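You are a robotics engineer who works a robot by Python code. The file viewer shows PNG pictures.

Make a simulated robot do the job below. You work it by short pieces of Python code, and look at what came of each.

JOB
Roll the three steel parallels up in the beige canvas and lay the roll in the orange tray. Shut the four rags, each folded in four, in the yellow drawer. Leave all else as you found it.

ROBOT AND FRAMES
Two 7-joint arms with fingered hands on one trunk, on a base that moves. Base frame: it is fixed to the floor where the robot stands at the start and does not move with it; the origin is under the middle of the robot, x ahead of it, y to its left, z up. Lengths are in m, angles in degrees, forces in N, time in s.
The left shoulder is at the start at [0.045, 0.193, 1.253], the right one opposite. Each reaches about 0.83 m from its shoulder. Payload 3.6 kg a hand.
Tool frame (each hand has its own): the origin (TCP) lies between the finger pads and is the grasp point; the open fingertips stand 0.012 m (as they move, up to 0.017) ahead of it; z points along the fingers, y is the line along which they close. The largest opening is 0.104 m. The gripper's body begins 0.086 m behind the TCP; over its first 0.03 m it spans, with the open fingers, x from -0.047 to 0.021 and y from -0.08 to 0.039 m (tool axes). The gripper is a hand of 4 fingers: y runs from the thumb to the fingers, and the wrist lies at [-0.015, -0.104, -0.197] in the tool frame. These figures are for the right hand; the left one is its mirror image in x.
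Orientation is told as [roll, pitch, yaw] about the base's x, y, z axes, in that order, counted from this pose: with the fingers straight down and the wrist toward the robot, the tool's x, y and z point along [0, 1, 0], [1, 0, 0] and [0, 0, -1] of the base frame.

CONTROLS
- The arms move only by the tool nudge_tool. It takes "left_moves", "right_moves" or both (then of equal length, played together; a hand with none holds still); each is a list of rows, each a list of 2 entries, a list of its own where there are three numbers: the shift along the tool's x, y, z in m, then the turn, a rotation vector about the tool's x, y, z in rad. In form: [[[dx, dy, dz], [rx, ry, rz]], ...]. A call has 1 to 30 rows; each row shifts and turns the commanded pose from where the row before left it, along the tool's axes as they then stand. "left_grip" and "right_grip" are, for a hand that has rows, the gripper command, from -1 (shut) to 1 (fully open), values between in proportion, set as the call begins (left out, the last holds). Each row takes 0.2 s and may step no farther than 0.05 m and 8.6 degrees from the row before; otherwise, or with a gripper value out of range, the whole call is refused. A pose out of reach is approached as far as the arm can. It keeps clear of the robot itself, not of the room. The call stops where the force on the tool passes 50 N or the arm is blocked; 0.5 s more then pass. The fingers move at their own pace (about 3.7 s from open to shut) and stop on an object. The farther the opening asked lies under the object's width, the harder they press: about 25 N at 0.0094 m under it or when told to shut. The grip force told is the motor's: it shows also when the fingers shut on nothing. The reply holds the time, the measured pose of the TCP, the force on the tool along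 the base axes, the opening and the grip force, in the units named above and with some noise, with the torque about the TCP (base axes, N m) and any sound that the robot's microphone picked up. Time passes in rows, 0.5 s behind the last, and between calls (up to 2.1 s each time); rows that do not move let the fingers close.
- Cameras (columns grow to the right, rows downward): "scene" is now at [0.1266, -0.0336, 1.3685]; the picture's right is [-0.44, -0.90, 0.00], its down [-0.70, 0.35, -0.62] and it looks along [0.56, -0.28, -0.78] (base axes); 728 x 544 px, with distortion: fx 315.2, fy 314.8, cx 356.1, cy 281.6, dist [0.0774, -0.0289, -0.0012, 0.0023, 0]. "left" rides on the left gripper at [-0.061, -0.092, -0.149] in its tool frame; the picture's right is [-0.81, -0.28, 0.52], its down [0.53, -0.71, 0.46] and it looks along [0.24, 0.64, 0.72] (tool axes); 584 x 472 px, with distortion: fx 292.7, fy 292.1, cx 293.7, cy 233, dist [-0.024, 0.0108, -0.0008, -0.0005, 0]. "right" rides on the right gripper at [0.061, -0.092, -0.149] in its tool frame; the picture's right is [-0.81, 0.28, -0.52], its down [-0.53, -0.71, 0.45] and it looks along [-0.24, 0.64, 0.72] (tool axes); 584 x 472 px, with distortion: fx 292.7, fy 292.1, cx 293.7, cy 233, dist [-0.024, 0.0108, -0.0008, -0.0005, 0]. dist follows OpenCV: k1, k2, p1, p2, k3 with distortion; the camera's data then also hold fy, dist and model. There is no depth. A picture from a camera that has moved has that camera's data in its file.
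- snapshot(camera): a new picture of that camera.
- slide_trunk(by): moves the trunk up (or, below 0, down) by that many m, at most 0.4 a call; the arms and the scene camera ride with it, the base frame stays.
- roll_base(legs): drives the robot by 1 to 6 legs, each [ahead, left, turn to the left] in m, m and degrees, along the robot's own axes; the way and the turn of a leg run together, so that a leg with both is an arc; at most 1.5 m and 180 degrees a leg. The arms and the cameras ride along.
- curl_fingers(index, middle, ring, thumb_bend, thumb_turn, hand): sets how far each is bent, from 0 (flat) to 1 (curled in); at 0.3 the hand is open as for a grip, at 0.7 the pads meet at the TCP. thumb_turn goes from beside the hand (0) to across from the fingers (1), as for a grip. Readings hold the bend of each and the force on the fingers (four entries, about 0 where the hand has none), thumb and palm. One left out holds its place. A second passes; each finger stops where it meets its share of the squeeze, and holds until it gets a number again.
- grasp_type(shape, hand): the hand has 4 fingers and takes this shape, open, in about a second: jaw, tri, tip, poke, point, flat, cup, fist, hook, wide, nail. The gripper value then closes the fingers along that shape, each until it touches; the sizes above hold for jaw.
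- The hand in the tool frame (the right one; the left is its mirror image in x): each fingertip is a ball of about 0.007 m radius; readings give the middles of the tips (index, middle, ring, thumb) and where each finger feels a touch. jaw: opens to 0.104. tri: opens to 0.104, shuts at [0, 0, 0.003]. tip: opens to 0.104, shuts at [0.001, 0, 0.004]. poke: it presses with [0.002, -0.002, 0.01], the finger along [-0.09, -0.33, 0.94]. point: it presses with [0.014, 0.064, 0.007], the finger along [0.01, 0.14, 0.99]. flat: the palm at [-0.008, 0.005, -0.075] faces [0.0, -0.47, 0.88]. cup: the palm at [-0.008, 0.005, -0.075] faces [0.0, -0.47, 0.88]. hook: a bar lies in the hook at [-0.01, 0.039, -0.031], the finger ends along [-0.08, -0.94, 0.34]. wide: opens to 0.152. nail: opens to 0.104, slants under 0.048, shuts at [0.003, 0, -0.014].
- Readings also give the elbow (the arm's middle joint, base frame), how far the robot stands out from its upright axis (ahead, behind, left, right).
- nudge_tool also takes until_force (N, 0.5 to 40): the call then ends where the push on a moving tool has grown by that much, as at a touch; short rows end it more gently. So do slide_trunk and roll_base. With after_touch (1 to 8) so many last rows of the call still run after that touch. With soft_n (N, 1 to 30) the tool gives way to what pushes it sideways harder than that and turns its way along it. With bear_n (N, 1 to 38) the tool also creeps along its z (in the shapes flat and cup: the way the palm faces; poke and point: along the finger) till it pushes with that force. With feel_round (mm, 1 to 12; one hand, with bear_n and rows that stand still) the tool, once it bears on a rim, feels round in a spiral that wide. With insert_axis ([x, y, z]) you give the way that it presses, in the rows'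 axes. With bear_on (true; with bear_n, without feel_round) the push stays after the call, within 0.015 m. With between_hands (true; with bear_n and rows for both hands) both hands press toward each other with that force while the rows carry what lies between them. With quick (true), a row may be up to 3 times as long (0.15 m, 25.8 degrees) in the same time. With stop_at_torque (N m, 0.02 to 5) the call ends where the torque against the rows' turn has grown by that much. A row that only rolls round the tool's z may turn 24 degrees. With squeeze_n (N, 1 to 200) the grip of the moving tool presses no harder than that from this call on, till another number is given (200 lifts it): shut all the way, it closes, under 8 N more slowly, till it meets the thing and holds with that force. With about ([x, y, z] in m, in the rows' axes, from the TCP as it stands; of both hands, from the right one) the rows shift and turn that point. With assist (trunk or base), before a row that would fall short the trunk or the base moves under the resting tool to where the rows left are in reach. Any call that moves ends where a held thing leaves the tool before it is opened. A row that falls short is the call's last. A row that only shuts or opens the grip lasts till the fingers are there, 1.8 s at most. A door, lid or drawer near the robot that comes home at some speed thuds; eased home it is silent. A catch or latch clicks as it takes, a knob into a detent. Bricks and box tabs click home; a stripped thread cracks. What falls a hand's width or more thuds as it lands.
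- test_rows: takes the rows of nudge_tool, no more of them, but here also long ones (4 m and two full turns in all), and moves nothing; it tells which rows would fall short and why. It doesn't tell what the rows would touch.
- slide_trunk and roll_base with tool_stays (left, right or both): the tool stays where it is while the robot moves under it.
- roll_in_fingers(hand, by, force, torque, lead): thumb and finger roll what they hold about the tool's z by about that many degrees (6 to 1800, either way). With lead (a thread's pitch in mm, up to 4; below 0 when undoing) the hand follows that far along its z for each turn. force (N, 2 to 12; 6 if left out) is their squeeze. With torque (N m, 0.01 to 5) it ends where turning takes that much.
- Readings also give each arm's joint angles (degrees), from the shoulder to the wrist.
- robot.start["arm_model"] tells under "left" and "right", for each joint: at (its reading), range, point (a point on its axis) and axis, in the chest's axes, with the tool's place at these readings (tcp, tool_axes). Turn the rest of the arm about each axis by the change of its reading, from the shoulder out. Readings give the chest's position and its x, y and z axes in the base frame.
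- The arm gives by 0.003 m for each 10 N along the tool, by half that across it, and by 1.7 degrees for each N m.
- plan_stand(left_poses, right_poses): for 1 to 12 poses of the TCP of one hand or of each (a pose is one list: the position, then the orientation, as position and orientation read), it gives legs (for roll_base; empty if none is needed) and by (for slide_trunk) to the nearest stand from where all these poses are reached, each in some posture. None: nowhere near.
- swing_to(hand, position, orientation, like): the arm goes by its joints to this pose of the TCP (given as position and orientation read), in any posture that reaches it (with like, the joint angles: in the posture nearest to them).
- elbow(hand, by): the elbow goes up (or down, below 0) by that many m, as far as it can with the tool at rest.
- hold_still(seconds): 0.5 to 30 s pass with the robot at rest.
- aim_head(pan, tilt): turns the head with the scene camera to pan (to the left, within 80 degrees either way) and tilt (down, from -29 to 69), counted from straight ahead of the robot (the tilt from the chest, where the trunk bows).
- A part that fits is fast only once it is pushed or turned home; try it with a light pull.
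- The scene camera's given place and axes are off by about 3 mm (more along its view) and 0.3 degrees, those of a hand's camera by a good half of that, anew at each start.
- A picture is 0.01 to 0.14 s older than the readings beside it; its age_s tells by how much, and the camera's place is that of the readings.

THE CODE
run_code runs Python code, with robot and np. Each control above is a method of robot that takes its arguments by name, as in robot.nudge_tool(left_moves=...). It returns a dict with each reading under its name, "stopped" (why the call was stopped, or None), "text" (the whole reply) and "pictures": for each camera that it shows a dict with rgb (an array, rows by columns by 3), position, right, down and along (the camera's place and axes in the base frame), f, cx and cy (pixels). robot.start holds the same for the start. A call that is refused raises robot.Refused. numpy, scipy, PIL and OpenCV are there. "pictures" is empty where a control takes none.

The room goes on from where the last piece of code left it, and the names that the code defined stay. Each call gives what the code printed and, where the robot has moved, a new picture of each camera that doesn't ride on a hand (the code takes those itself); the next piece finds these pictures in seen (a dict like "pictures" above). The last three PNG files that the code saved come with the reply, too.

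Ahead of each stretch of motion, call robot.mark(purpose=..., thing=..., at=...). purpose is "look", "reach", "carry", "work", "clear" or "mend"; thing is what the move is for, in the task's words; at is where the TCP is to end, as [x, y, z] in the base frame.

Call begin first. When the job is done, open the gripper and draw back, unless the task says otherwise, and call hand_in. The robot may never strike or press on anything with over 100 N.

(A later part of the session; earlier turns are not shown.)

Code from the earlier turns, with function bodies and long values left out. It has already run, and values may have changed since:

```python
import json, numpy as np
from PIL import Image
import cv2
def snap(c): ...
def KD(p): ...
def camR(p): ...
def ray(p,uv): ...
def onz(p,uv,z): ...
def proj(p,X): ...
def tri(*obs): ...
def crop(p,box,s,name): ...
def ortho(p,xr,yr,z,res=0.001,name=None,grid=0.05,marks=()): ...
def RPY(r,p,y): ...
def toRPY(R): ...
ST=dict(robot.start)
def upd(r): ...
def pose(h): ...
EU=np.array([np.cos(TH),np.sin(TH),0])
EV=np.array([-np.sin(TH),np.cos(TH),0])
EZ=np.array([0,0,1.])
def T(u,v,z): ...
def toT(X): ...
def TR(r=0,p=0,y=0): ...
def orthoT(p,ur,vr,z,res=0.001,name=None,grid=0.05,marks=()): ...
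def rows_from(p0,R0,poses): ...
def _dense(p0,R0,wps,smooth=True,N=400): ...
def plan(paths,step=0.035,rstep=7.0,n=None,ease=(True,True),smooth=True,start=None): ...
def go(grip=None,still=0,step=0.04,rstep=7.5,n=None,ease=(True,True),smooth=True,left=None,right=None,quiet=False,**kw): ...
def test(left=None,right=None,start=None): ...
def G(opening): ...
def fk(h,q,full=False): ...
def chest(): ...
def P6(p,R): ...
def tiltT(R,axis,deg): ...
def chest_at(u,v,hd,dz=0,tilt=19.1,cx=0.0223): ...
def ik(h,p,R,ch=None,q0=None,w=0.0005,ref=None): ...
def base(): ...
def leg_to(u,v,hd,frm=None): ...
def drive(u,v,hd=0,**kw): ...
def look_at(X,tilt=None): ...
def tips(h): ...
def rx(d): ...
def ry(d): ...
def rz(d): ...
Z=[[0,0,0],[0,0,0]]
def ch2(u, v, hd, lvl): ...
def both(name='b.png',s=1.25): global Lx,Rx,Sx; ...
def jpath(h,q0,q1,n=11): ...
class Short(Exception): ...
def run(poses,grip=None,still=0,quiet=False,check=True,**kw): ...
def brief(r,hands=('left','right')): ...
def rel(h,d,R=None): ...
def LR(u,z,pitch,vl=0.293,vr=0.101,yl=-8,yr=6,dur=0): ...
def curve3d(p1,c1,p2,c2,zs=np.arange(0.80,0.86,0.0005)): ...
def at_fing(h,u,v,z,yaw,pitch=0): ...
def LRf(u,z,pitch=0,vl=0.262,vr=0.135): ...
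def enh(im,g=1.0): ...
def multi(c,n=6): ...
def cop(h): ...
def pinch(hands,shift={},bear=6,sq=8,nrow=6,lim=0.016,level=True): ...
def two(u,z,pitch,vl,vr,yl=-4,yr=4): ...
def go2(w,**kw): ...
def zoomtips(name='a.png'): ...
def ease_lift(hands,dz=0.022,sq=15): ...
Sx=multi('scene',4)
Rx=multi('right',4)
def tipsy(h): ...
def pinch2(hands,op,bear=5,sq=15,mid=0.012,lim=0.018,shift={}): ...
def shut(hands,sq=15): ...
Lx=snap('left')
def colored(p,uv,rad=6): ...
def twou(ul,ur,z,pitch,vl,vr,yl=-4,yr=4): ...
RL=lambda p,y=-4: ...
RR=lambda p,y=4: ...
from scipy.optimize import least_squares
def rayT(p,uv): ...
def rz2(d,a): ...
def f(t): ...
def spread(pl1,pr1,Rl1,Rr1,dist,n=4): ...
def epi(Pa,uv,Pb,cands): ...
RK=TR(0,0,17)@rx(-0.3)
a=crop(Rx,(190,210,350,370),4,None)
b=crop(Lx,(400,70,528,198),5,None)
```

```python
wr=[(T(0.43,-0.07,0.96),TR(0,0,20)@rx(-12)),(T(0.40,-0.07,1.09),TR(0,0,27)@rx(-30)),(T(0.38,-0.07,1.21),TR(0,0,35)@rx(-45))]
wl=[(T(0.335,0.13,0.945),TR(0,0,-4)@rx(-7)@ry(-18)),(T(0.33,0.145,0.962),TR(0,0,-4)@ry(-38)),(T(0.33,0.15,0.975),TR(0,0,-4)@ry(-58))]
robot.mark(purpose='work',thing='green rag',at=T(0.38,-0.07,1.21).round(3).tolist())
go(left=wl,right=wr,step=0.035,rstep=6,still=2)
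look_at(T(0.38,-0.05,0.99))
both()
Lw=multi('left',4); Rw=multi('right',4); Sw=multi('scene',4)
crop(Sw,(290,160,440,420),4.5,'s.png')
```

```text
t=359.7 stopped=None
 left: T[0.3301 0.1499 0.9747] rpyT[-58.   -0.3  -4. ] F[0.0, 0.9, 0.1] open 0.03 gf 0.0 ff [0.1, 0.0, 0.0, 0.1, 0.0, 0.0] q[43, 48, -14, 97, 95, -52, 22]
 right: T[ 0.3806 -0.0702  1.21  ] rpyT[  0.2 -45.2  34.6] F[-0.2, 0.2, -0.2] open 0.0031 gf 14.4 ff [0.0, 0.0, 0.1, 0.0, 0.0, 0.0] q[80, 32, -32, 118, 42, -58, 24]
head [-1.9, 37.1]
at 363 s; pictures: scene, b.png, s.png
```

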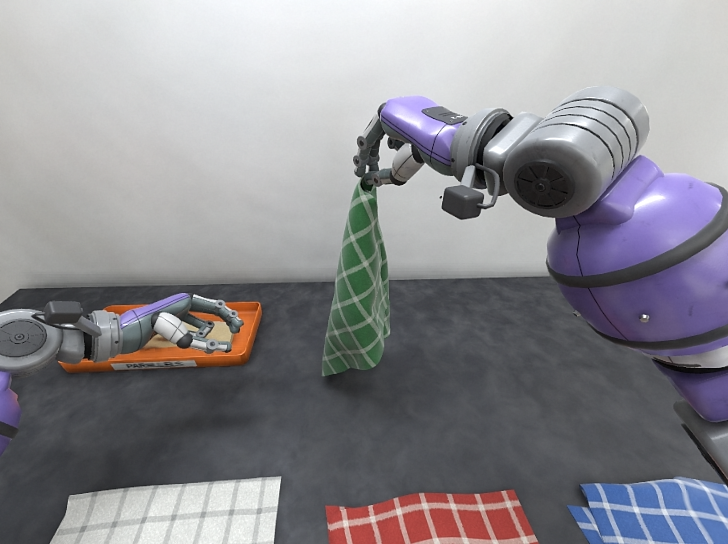

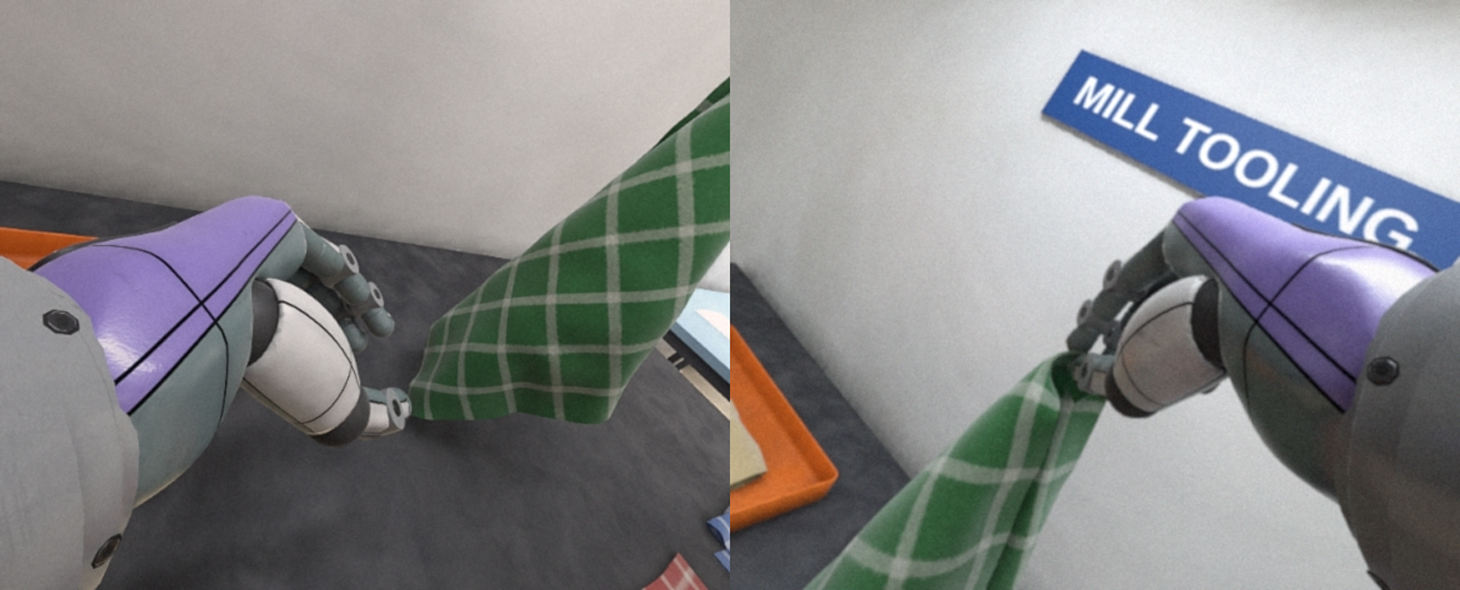

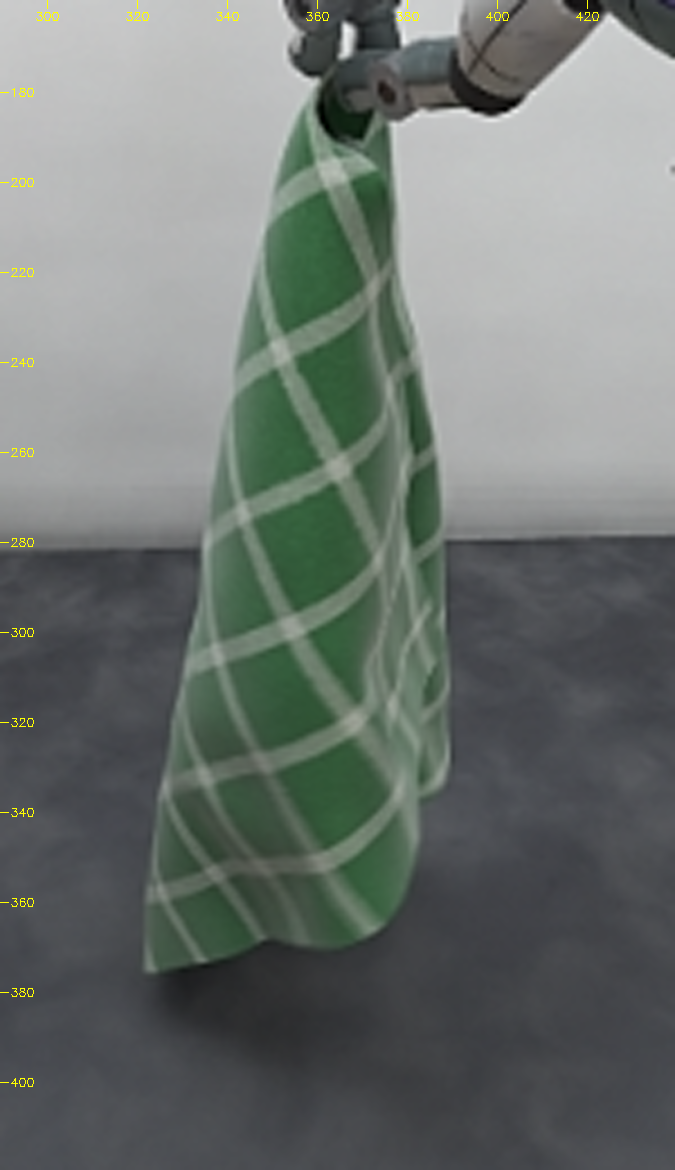

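```python
Lw=multi('left',10); Rw=multi('right',10); Sw=multi('scene',16)
crop(Sw,(345,170,405,380),6,'s.png'); crop(Lw,(320,40,584,360),4,'a.png'); crop(Rw,(40,260,340,472),4.5,'b.png')
```

```text
at 365 s; pictures: s.png, a.png, b.png
```

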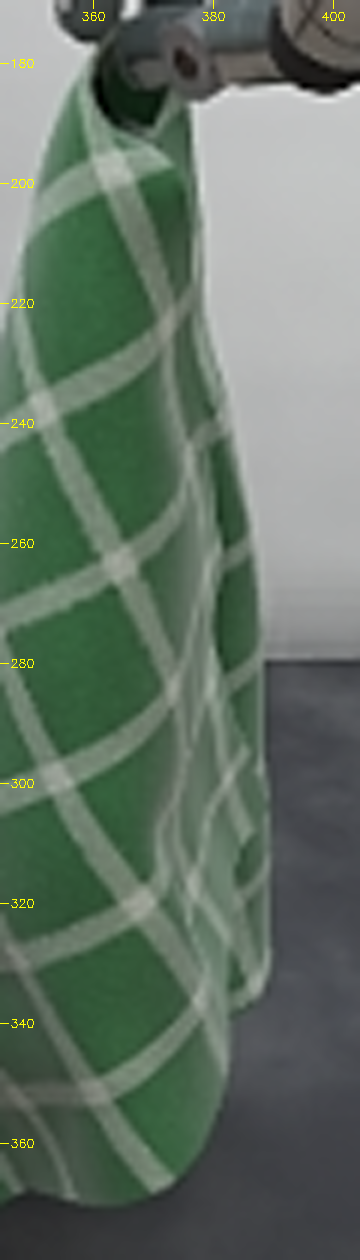

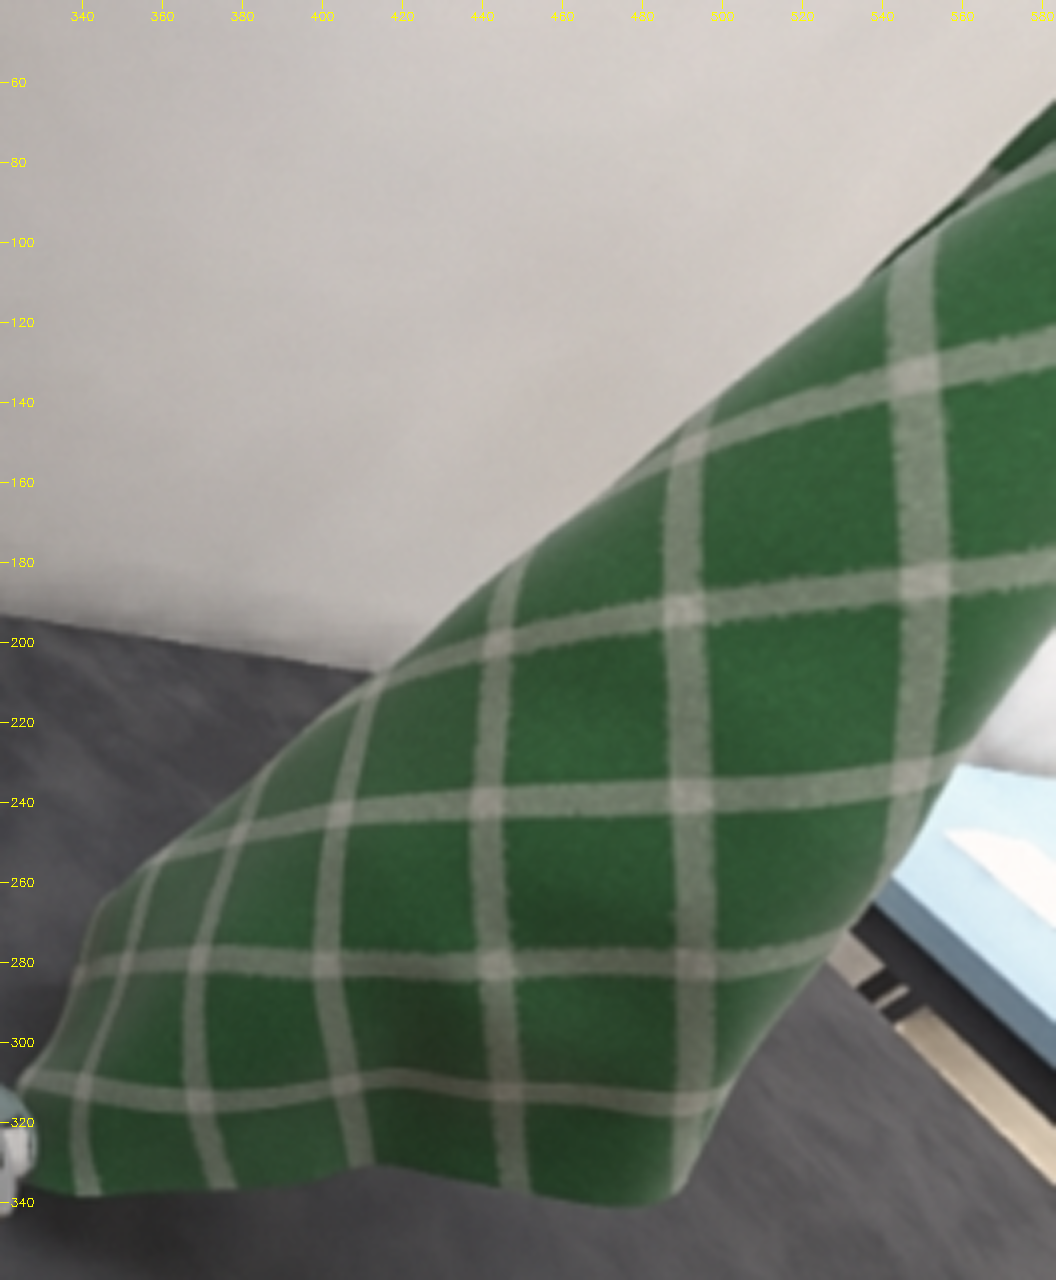

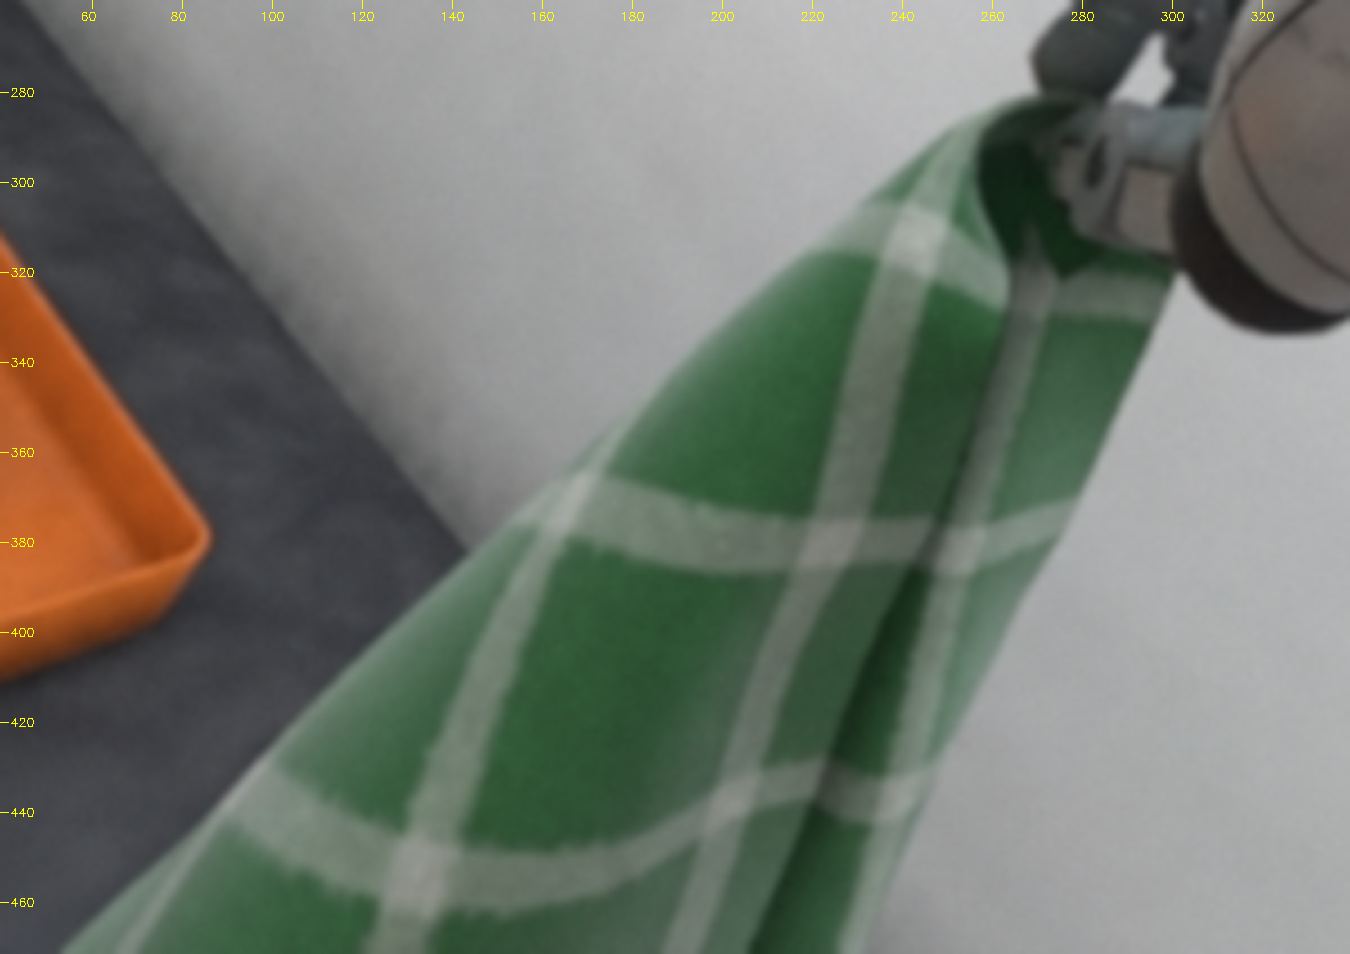

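```python
Lc=[(340,311),(370,315),(406,311),(446,312),(492,316),(350,281),(369,279),(401,280),(444,281),(493,281),(341,338),(375,337),(410,331),(447,337),(324,310),(338,283)]
for s in [(325,358),(337,353),(349,352),(361,351),(377,336),(334.5,373),(347,368),(356,370),(335,332),(348,329),(368,320),(322,359)]: print(s,epi(Sw,s,Lw,Lc))
for l in [(315,332),(320,334),(311,331)]:
    o=tri((Sw,(322.5,375.5)),(Lw,l)); print(l,toT(o[0]).round(3),o[1])
```

```text
(325, 358) [(0.0006, (324, 310), [0.391, 0.012, 0.831]), (0.0022, (447, 337), [0.29, 0.001, 0.952])]
(337, 353) [(0.0032, (406, 311), [0.332, -0.017, 0.916]), (0.0084, (370, 315), [0.358, -0.014, 0.877])]
(349, 352) [(0.0022, (406, 311), [0.341, -0.037, 0.904]), (0.004, (446, 312), [0.313, -0.037, 0.941])]
(361, 351) [(0.0008, (446, 312), [0.32, -0.057, 0.932]), (0.0028, (492, 316), [0.291, -0.056, 0.967])]
(377, 336) [(0.0016, (401, 280), [0.396, -0.093, 0.885]), (0.0048, (444, 281), [0.353, -0.088, 0.935])]
(334.5, 373) [(0.0042, (375, 337), [0.33, -0.01, 0.865]), (0.0056, (341, 338), [0.358, -0.007, 0.82])]
(347, 368) [(0.0046, (410, 331), [0.318, -0.034, 0.894]), (0.0054, (447, 337), [0.293, -0.034, 0.927])]
(356, 370) [(0.0046, (410, 331), [0.323, -0.049, 0.882]), (0.0056, (447, 337), [0.296, -0.049, 0.918])]
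(335, 332) [(0.0008, (401, 280), [0.36, -0.013, 0.937]), (0.004, (444, 281), [0.33, -0.015, 0.971])]
(348, 329) [(0.0026, (444, 281), [0.339, -0.036, 0.963]), (0.0034, (493, 281), [0.31, -0.036, 0.997])]
(368, 320) [(0.0128, (493, 281), [0.323, -0.068, 0.992]), (0.0214, (444, 281), [0.356, -0.07, 0.954])]
(322, 359) [(0.0002, (447, 337), [0.288, 0.005, 0.954]), (0.0008, (410, 331), [0.309, 0.008, 0.927])]
(315, 332) [0.374 0.017 0.8  ] [0.0028, 0.0028]
(320, 334) [0.368 0.017 0.808] [0.0022, 0.0022]
(311, 331) [0.379 0.018 0.794] [0.0029, 0.0029]
at 365 s; pictures: none, as the robot has not moved
```

```python
RLn=TR(0,0,-15)@ry(-98)
K4=np.array([0.36-0.051,-0.07+0.069,0.81+0.145])
wr=[(T(0.36,-0.07,1.355),TR(0,0,65)@rx(-45))]
wl=[(T(*(K4+[0,0,0.025]))-0.075*RLn[:,2],RLn)]
print(ik('left',*wl[0]),ik('right',*wr[0]))
robot.mark(purpose='reach',thing='green rag',at=T(*(K4+[0,0,0.025])).round(3).tolist())
go(left=wl,right=wr,grip={'left':G(0.04)},step=0.025,rstep=5,still=3)
Lw=multi('left',4); Sw=multi('scene',4)
crop(Lw,(240,120,520,400),3.5,'a.png'); crop(Sw,(230,230,420,400),6,'s.png')
```

```text
(array([ 44.,  22.,  -7.,  72., 119., -68.,   3.]), 0.0, 0.0, array([-0.01,  0.27,  0.95])) (array([101.,  21., -17.,  87.,  86., -75., -14.]), 0.0, 0.0, array([ 0.15, -0.33,  1.17]))
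t=367.2 stopped=None
 left: T[0.3279 0.0706 0.9697] rpyT[-98.3   0.3 -15.2] F[-0.1, 1.3, 0.5] open 0.04 gf 0.0 ff [0.0, 0.0, 0.0, 0.0, 0.1, 0.0] q[45, 23, -9, 72, 122, -67, 3]
 right: T[ 0.3605 -0.0696  1.3551] rpyT[  0.  -44.8  64.9] F[-0.4, 0.5, -0.2] open 0.0031 gf 14.9 ff [0.0, 0.0, 0.1, 0.0, 0.0, 0.1] q[104, 27, -26, 87, 93, -68, -14]
at 368 s; pictures: scene, a.png, s.png
```

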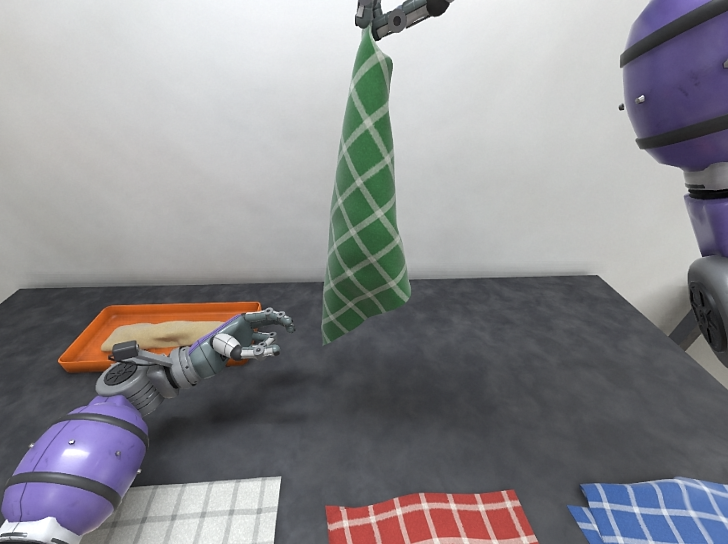

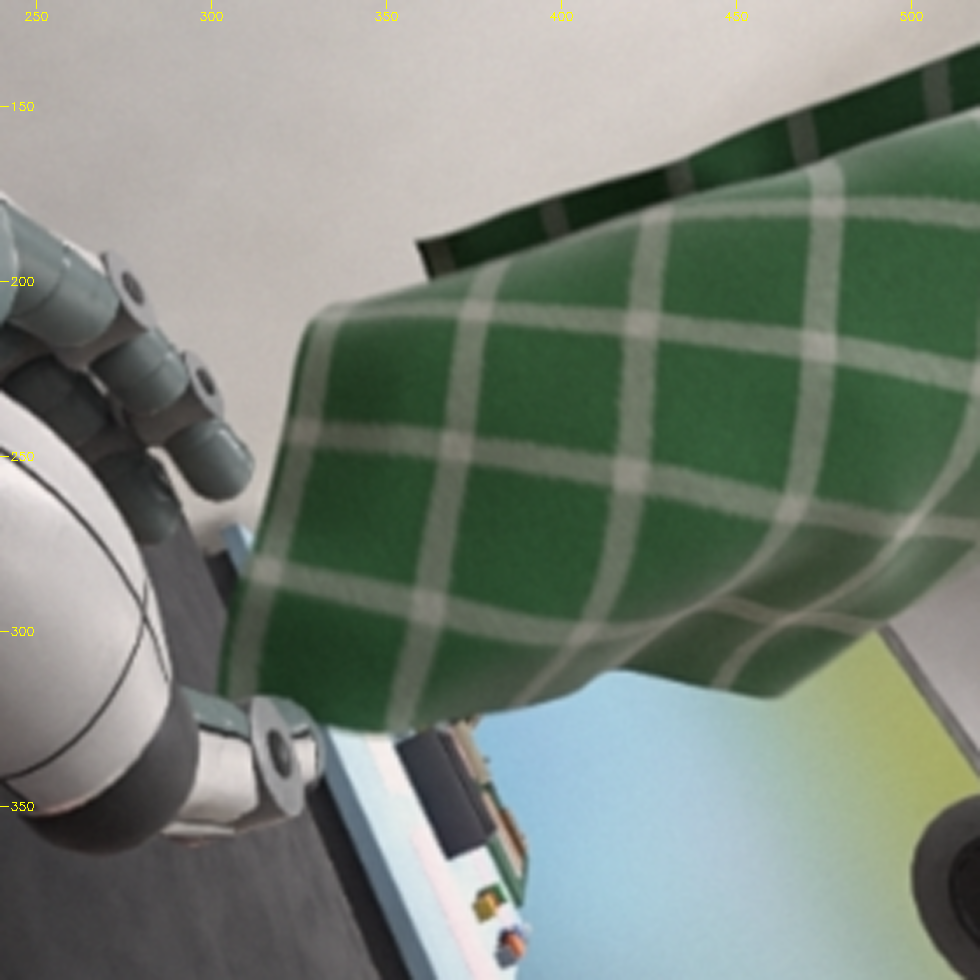

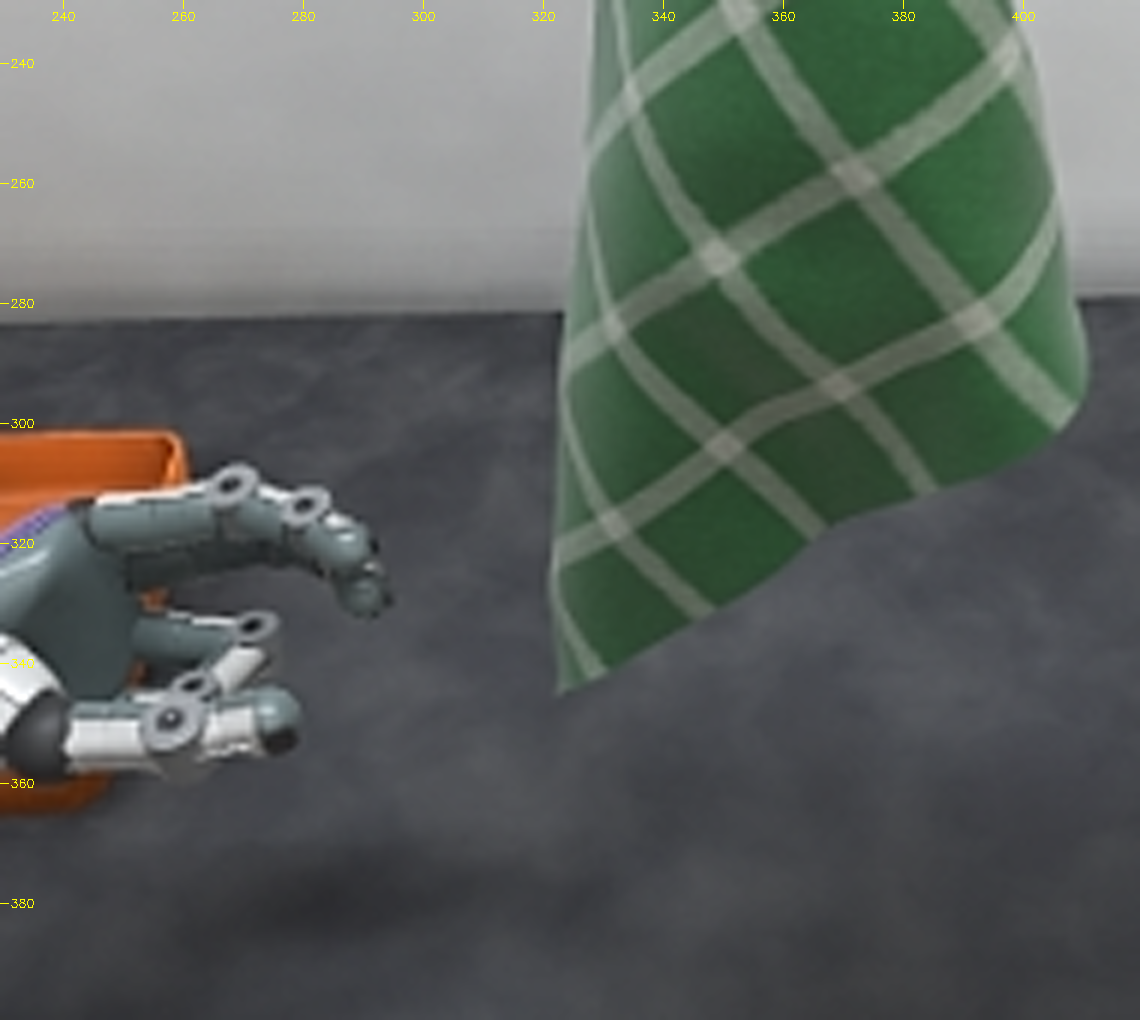

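```python
Pq={}
for n,(s,l) in {'a':((331,317),(362,293)),'b':((350,303),(406,301)),'c':((322.5,323),(316,283)),'d':((329,341.5),(308,324)),'e':((347,331),(353,329)),'f':((324,292),(370,247)),'g':((331,284),(419,255)),'k':((322.5,345),(302,325))}.items():
    o=tri((Sw,s),(Lw,l)); Pq[n]=toT(o[0]); print(n,Pq[n].round(4),o[1])
A=np.array([Pq[k] for k in 'acde']); u_,s_,vt=np.linalg.svd(A-A.mean(0)); print(vt[2],s_)
Rt=np.array([EU,EV,EZ])@RLn
for n in Pq: print(n,(Rt.T@(Pq[n]-Pq['k'])).round(3))
```

```text
a [ 0.324  -0.0104  1.0046] [0.0025, 0.0025]
b [ 0.309  -0.0408  1.0394] [0.0071, 0.0071]
c [0.3443 0.0058 0.9737] [0.0015, 0.0015]
d [ 0.3195 -0.0044  0.9528] [0.0033, 0.0033]
e [ 0.3058 -0.0345  0.9852] [0.0069, 0.0069]
f [ 0.3546 -0.0003  1.0293] [0.0034, 0.0034]
g [ 0.3329 -0.0135  1.0622] [0.0029, 0.0029]
k [0.318  0.0063 0.9492] [0.0016, 0.0016]
[-0.7016  0.6969  0.1486] [0.0431 0.0338 0.007 ]
a [-0.053  0.01   0.022]
b [-0.083  0.004  0.06 ]
c [-0.025  0.026 -0.003]
d [-0.002  0.004  0.01 ]
e [-0.03  -0.001  0.047]
f [-0.08   0.037  0.008]
g [-0.11   0.02   0.031]
k [0. 0. 0.]
at 368 s; pictures: none, as the robot has not moved
```

```python
L1=snap('left');S1=snap('scene');L2=snap('left');S2=snap('scene')
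print(np.abs(L1['rgb'].astype(int)-L2['rgb']).mean())
Lw=multi('left',4); Sw=multi('scene',4)
crop(Lw,(270,200,450,350),6,'a.png'); crop(Sw,(300,260,390,360),10,'s.png')
```

```text
5.458875087067565
at 368 s; pictures: a.png, s.png
```

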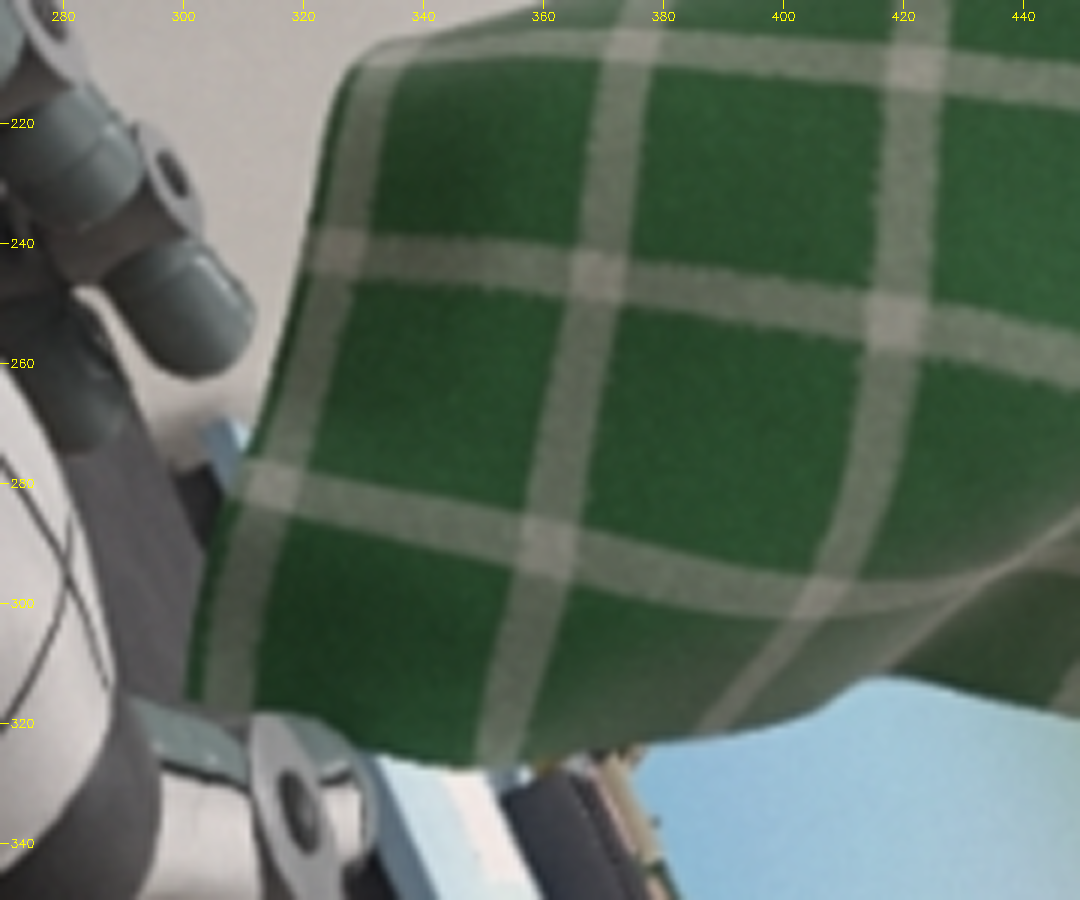

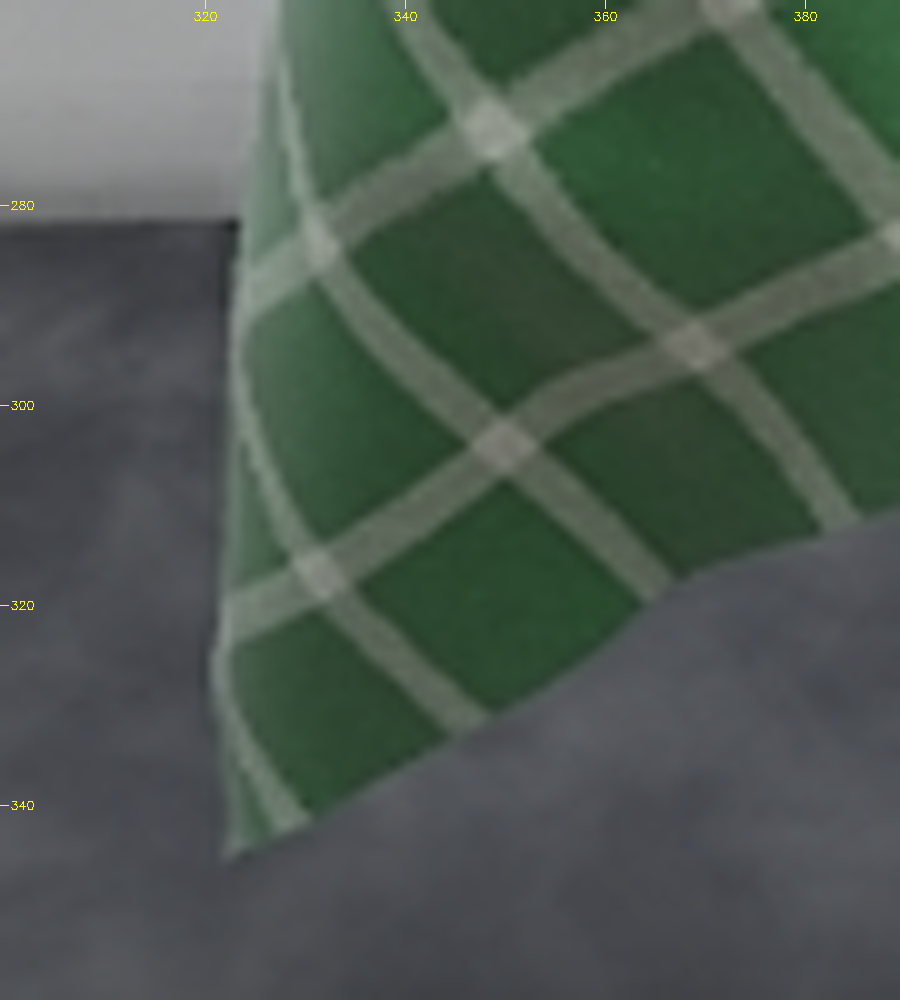

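```python
def mono(Pic,G_,sp=0.04,t0=0.2,slope=None):
    keys=list(G_); rs=[rayT(Pic,G_[k]) for k in keys]
    def f(t):
        P={k:o+d*x for k,(o,d),x in zip(keys,rs,t)}; e=[]
        for a in keys:
            for b in keys:
                if a<b:
                    dd=np.hypot(a[0]-b[0],a[1]-b[1])
                    if dd<1.5: e.append(np.linalg.norm(P[a]-P[b])-sp*dd*0.99)
        return e
    best=[]
    rng=np.random.default_rng(0)
    for i in range(30):
        s=least_squares(f,t0+rng.normal(0,0.02,len(keys))); best.append((s.cost,s.x))
    best.sort(key=lambda x:x[0]); c,x=best[0]
    return c,{k:o+d*t for k,(o,d),t in zip(keys,rs,x)}
GL={(0,1):(315,280),(1,1):(361,290),(2,1):(406,299),(0,2):(325,242),(1,2):(369,245),(2,2):(418,253),(1,3):(374,207),(2,3):(422,212)}
c,P=mono(Lw,GL); print(c)
for k in P: print(k,P[k].round(3),np.round(proj(Sw,T(*P[k])),1))
for n,(s,l) in {'a':((331,317),(361,290)),'b':((350,304),(406,299)),'e':((346,332),(352,327)),'f':((323.5,291),(369,245)),'g':((331.5,284),(418,253))}.items():
    o=tri((Sw,s),(Lw,l)); print(n,toT(o[0]).round(4),o[1])
print(toT(Lw['position']),toT(Sw['position']))
print([ (np.round(proj(Sw,t),1)) for t in tips('left')])
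```

```text
4.431479216579993e-06
(0, 1) [0.347 0.003 0.972] [324.3 323.3]
(1, 1) [ 0.324 -0.003  1.003] [326.8 319.4]
(2, 1) [ 0.304 -0.022  1.033] [337.6 313.6]
(0, 2) [ 0.378 -0.008  0.994] [331.  301.4]
(1, 2) [ 0.355 -0.004  1.027] [326.8 294.8]
(2, 2) [ 0.332 -0.008  1.059] [327.7 288.2]
(1, 3) [ 0.388 -0.01   1.048] [330.6 272.3]
(2, 3) [ 0.364 -0.013  1.082] [330.9 263.4]
a [ 0.326  -0.0103  1.0042] [0.0014, 0.0014]
b [ 0.3096 -0.0407  1.039 ] [0.0056, 0.0056]
e [ 0.3066 -0.033   0.9842] [0.0055, 0.0055]
f [0.3566 0.0005 1.0295] [0.0036, 0.0036]
g [ 0.3345 -0.014   1.0619] [0.0021, 0.0021]
[0.2803 0.2454 1.01  ] [-0.0344 -0.0358  1.3468]
[array([289.3, 318.8]), array([292.4, 326.6]), array([254.8, 345.3]), array([276.3, 347. ])]
at 368 s; pictures: none, as the robot has not moved
```

```python
MT=np.array([EU,EV,EZ])
def Ryz(y,z):
    z=np.array(z,float); z/=np.linalg.norm(z); y=np.array(y,float); y-=z*(y@z); y/=np.linalg.norm(y)
    return MT.T@np.array([np.cross(y,z),y,z]).T
RLn=Ryz((0.79,-0.55,-0.28),(-0.55,-0.82,0.17))
tgt=T(0.329,-0.008,0.974)-0.004*RLn[:,2]+0.002*RLn[:,1]
print(ik('left',tgt,RLn),ik('left',tgt-0.045*RLn[:,2],RLn))
go(left=[(tgt-0.045*RLn[:,2],RLn),(tgt,RLn)],step=0.015,rstep=5,still=1)
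Lw=multi('left',3); Sw=multi('scene',3)
a=crop(Lw,(240,190,420,370),4,None); b=crop(Sw,(270,270,380,390),6,None)
Image.fromarray(np.hstack([a,b])).save('a.png'); print([toT(t).round(3) for t in tips('left')])
```

```text
(array([ 63.,  17., -23.,  54., 116., -81.,  16.]), 0.0, 0.0, array([0.07, 0.24, 0.99])) (array([ 72.,  16., -22.,  33., 115., -90.,   7.]), 0.0, 0.0, array([0.1 , 0.23, 1.03]))
t=370.2 stopped=None
 left: T[ 0.3325 -0.0059  0.9731] rpyT[-100.1   15.9  -36.3] F[-0.1, 1.2, 0.2] open 0.04 gf 0.2 ff [0.1, 0.1, 0.0, 0.1, 0.1, 0.0] q[63, 18, -25, 54, 118, -80, 16]
[array([ 0.354, -0.024,  0.975]), array([ 0.348, -0.025,  0.958]), array([0.349, 0.044, 0.943]), array([0.309, 0.008, 0.981])]
at 371 s; pictures: scene, a.png
```

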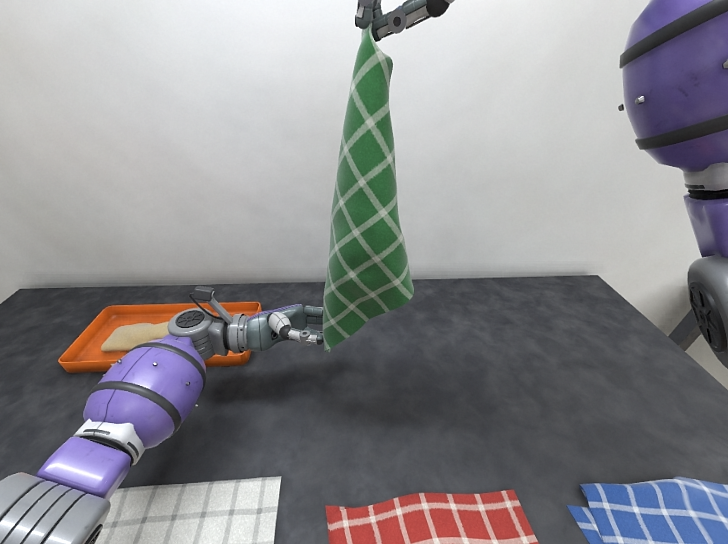

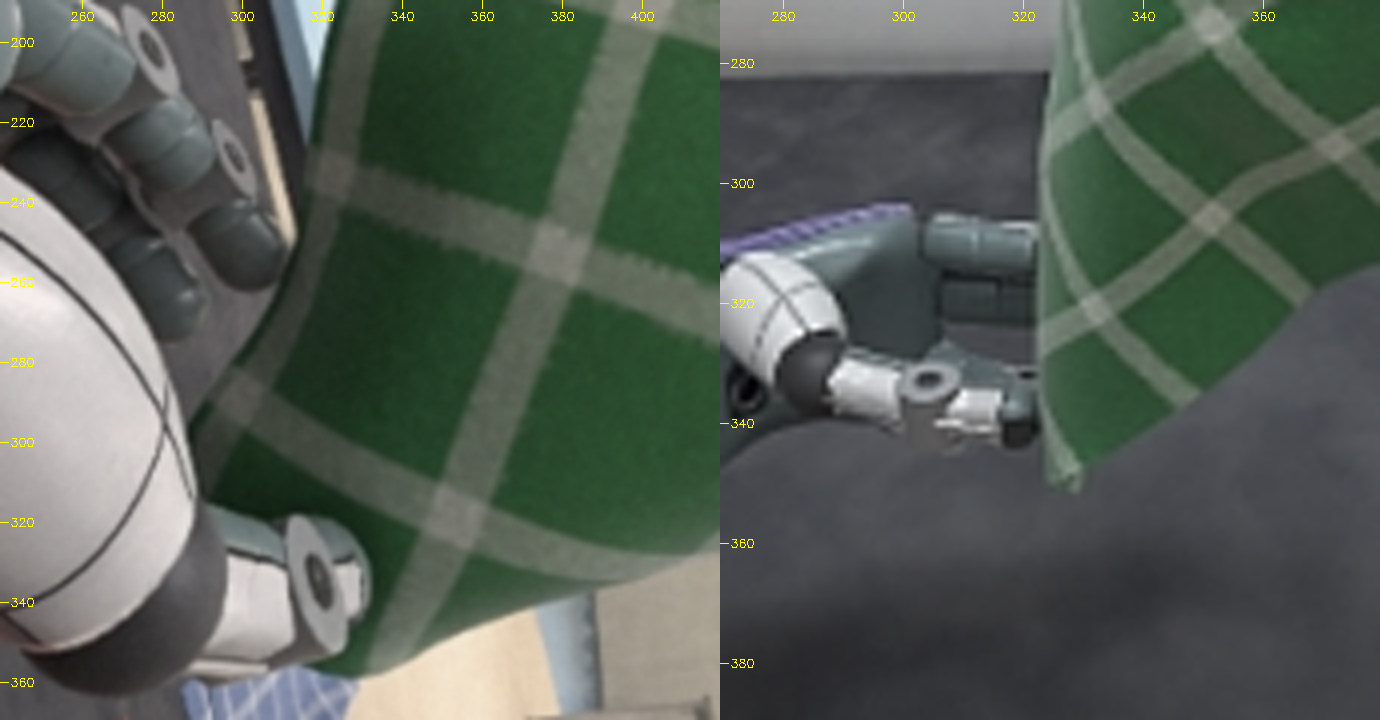

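```python
GL={(0,1):(300,289),(1,1):(354,319),(0,2):(323,234),(1,2):(378,253),(1,3):(396,192)}
p,R=pose('left'); Rt=MT@R; pt=toT(p)
for n,(s,l) in {'c':((323,326),(300,289)),'a':((332.5,320),(354,319)),'e':((347,336),(332,357)),'f':((324,292),(378,253))}.items():
    o=tri((Sw,s),(Lw,l)); P=toT(o[0]); print(n,P.round(4),o[1],(Rt.T@(P-pt)).round(3))
o,d=rayT(Sw,(328,351))
for z in(0.96,0.95,0.94): P=o+d*(z-o[2])/d[2]; print(P.round(3),np.round(proj(Lw,T(*P)),0),(Rt.T@(P-pt)).round(3))
```

```text
c [0.3344 0.0043 0.9787] [0.0, 0.0] [-0.006 -0.006 -0.009]
a [ 0.3115 -0.0113  1.0067] [0.0053, 0.0053] [-0.025 -0.022  0.021]
e [ 0.2881 -0.0293  0.9875] [0.0118, 0.0118] [ 0.    -0.025  0.046]
f [0.3489 0.0006 1.0308] [0.0058, 0.0058] [-0.06  -0.007 -0.005]
[ 0.298 -0.004  0.96 ] [289. 348.] [ 0.024 -0.024  0.015]
[ 0.306 -0.003  0.95 ] [271. 337.] [ 0.03  -0.015  0.008]
[ 0.315 -0.002  0.94 ] [254. 327.] [ 0.037 -0.007  0.001]
at 371 s; pictures: none, as the robot has not moved
```

```python
d=np.array([0.004,-0.011,0.010])
r=upd(robot.nudge_tool(left_moves=[[(d/2).tolist(),[0,0,0]]]*2+[Z]*6,left_grip=-1,squeeze_n=15)); brief(r); print(tipsy('left'))
Lw=multi('left',3); Sw=multi('scene',3)
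a=crop(Lw,(240,190,420,370),4,None); b=crop(Sw,(270,270,380,390),6,None)
Image.fromarray(np.hstack([a,b])).save('a.png'); print(np.linalg.norm(pose('left')[0]-pose('right')[0]))
```

```text
t=373.0 stopped=None
 left: T[ 0.3175 -0.0083  0.9741] rpyT[-100.1   15.9  -36.3] F[0.0, 1.1, 0.3] open 0.0 gf 0.3 ff [0.0, 0.0, 0.0, 0.0, 0.0, 0.1] q[59, 20, -24, 61, 118, -78, 18]
 right: T[ 0.3605 -0.0696  1.355 ] rpyT[  0.  -44.8  64.8] F[-0.2, 0.6, -0.2] open 0.0031 gf 15.2 ff [0.0, 0.0, 0.1, 0.0, 0.0, 0.0] q[103, 28, -26, 87, 93, -68, -14]
[[0.004, 0.0042], [0.003, 0.0044], [-0.0099, 0.0042]]
0.3881988408019787
at 374 s; pictures: scene, a.png
```

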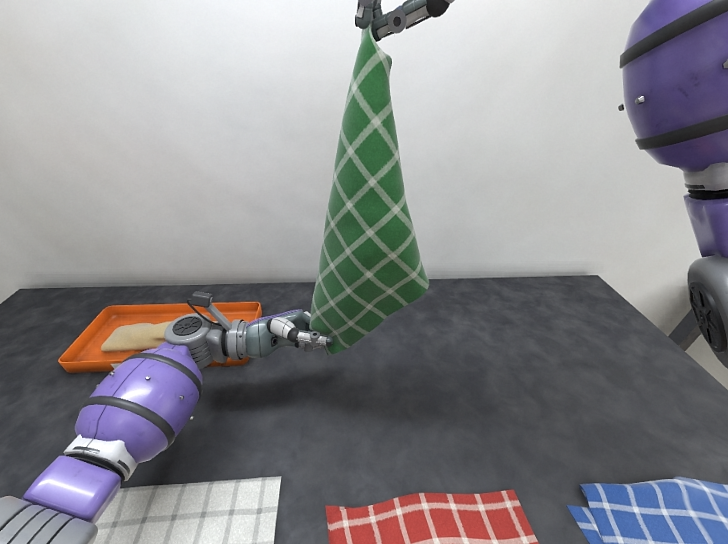

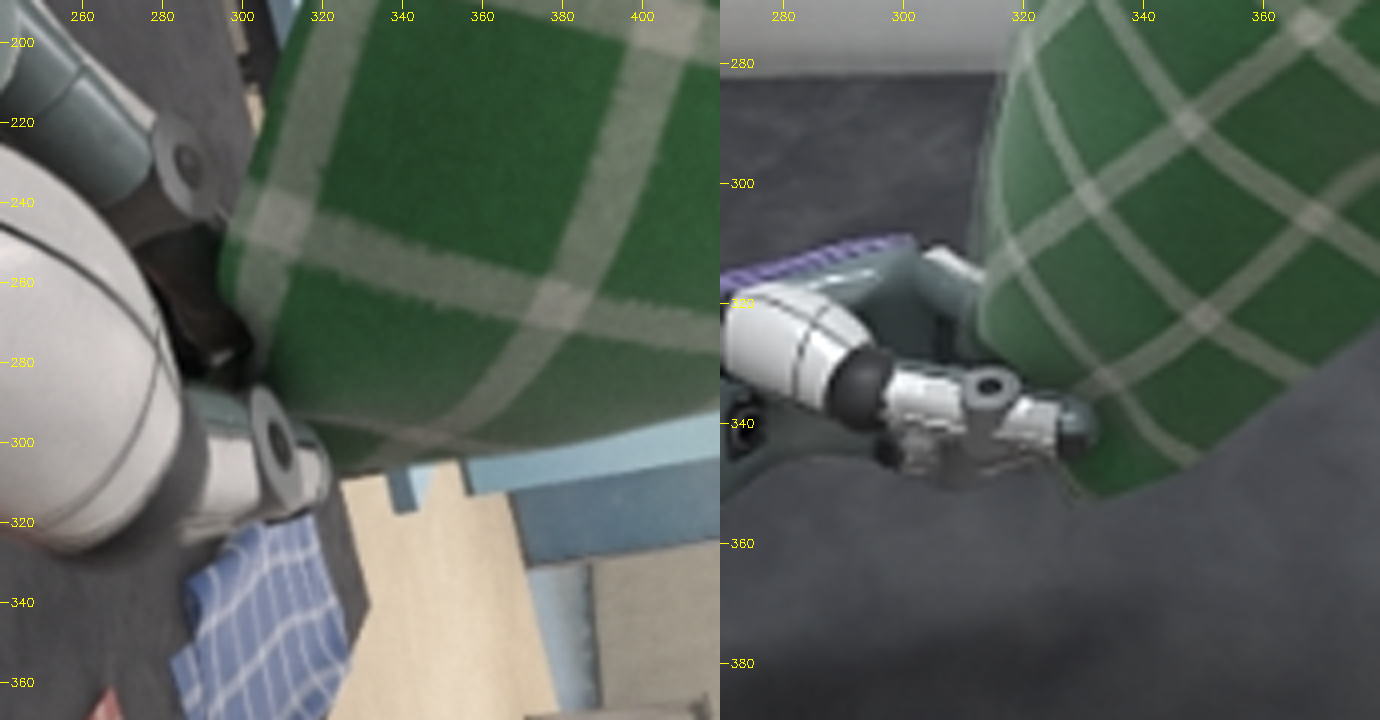

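```python
wl=[(T(0.33,0.06,1.08),TR(0,0,-40)@ry(-55)),(T(0.33,0.06,1.20),TR(0,0,-62)@ry(-5)),(T(0.32,0.0,1.25),TR(0,0,-90)@ry(35))]
wr=[(T(0.36,-0.20,1.28),TR(0,0,50)@rx(-45)),(T(0.33,-0.26,1.15),TR(0,0,35)@rx(-38)),(T(0.30,-0.22,1.03),TR(0,0,25)@rx(-25)@ry(20))]
ql=qr=None
for (a,A),(b,B) in zip(wl,wr):
    il=ik('left',a,A,q0=ql); ir=ik('right',b,B,q0=qr); ql,qr=il[0],ir[0]; print(np.linalg.norm(a-b).round(3),il,ir)
for y,ro in((-90,55),(-120,55),(-140,55),(-120,70)): print(y,ro,ik('left',T(0.31,-0.03,1.25),TR(0,0,y)@ry(ro),q0=ql))
r=upd(robot.nudge_tool(left_moves=[Z])) if False else None
test(left=wl,right=wr)
```

```text
0.329 (array([ 78.,  32., -27.,  76., 103., -87.,   8.]), 0.0, 0.0, array([0.1 , 0.31, 1.07])) (array([ 83.,  45., -14., 101.,  91., -63., -13.]), 0.0, 0.0, array([ 0.06, -0.44,  1.12]))
0.324 (array([ 103.,   26.,  -33.,   84.,   84., -104.,   -9.]), 0.0, 0.0, array([0.15, 0.28, 1.18])) (array([ 50.,  51.,   2., 119.,  76., -58.,  -5.]), 0.0, 0.0, array([-0.03, -0.47,  1.05]))
0.312 (array([106.,  24., -35., 103.,  76., -95., -34.]), 0.0, 0.0, array([0.15, 0.27, 1.19])) (array([ 39.,  47.,  -2., 119.,  75., -59.,   3.]), 0.0, 0.0, array([-0.06, -0.45,  1.01]))
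-90 55 (array([100.,  25., -39., 120.,  59., -87., -33.]), 0.0, 0.0, array([0.15, 0.27, 1.17]))
-120 55 (array([ 93.,  24., -26., 107.,  86., -85., -70.]), 0.0, 0.0, array([0.14, 0.27, 1.14]))
-140 55 (array([ 94.,  17., -19.,  91.,  98., -97., -91.]), 0.0, 0.0, array([0.15, 0.24, 1.14]))
-120 70 (array([ 84.,  26., -22., 116.,  81., -73., -78.]), 0.0, 0.0, array([0.12, 0.29, 1.09]))
every row is in reach
at 375 s; pictures: scene
```

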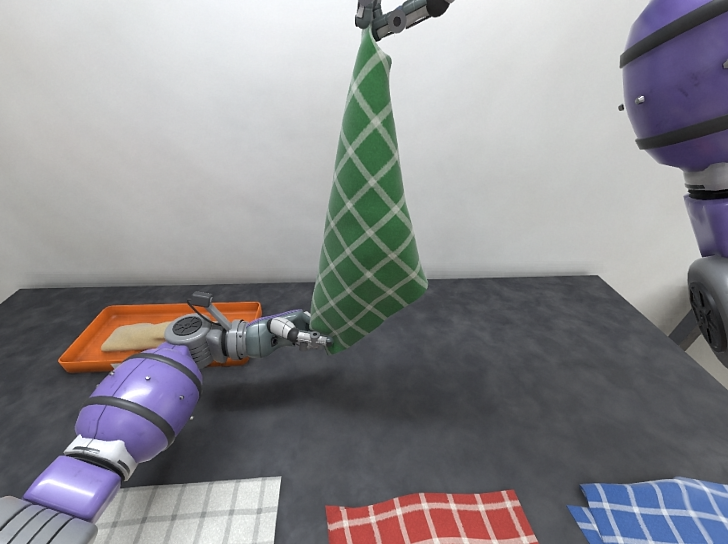

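```python
robot.mark(purpose='work',thing='green rag',at=T(0.32,0.0,1.25).round(3).tolist())
go(left=wl,right=wr,step=0.035,rstep=7)
both()
Image.fromarray(cv2.resize(Sx['rgb'],None,fx=1.8,fy=1.8,interpolation=cv2.INTER_CUBIC)).save('s.png')
```

```text
t=380.0 stopped=None
 left: T[ 0.3194 -0.0004  1.2497] rpyT[ 35.3   0.2 -90.5] F[-0.1, 0.8, -0.7] open 0.0 gf 14.6 ff [0.0, 0.0, 0.0, 0.0, 0.1, 0.1] q[108, 27, -39, 104, 79, -91, -34]
 right: T[ 0.3002 -0.2198  1.0303] rpyT[ 20.  -25.2  25. ] F[-0.3, 0.5, 0.2] open 0.0031 gf 15.1 ff [0.0, 0.0, 0.1, 0.0, 0.1, 0.1] q[40, 57, -10, 119, 79, -48, 6]
at 380 s; pictures: scene, b.png, s.png
```

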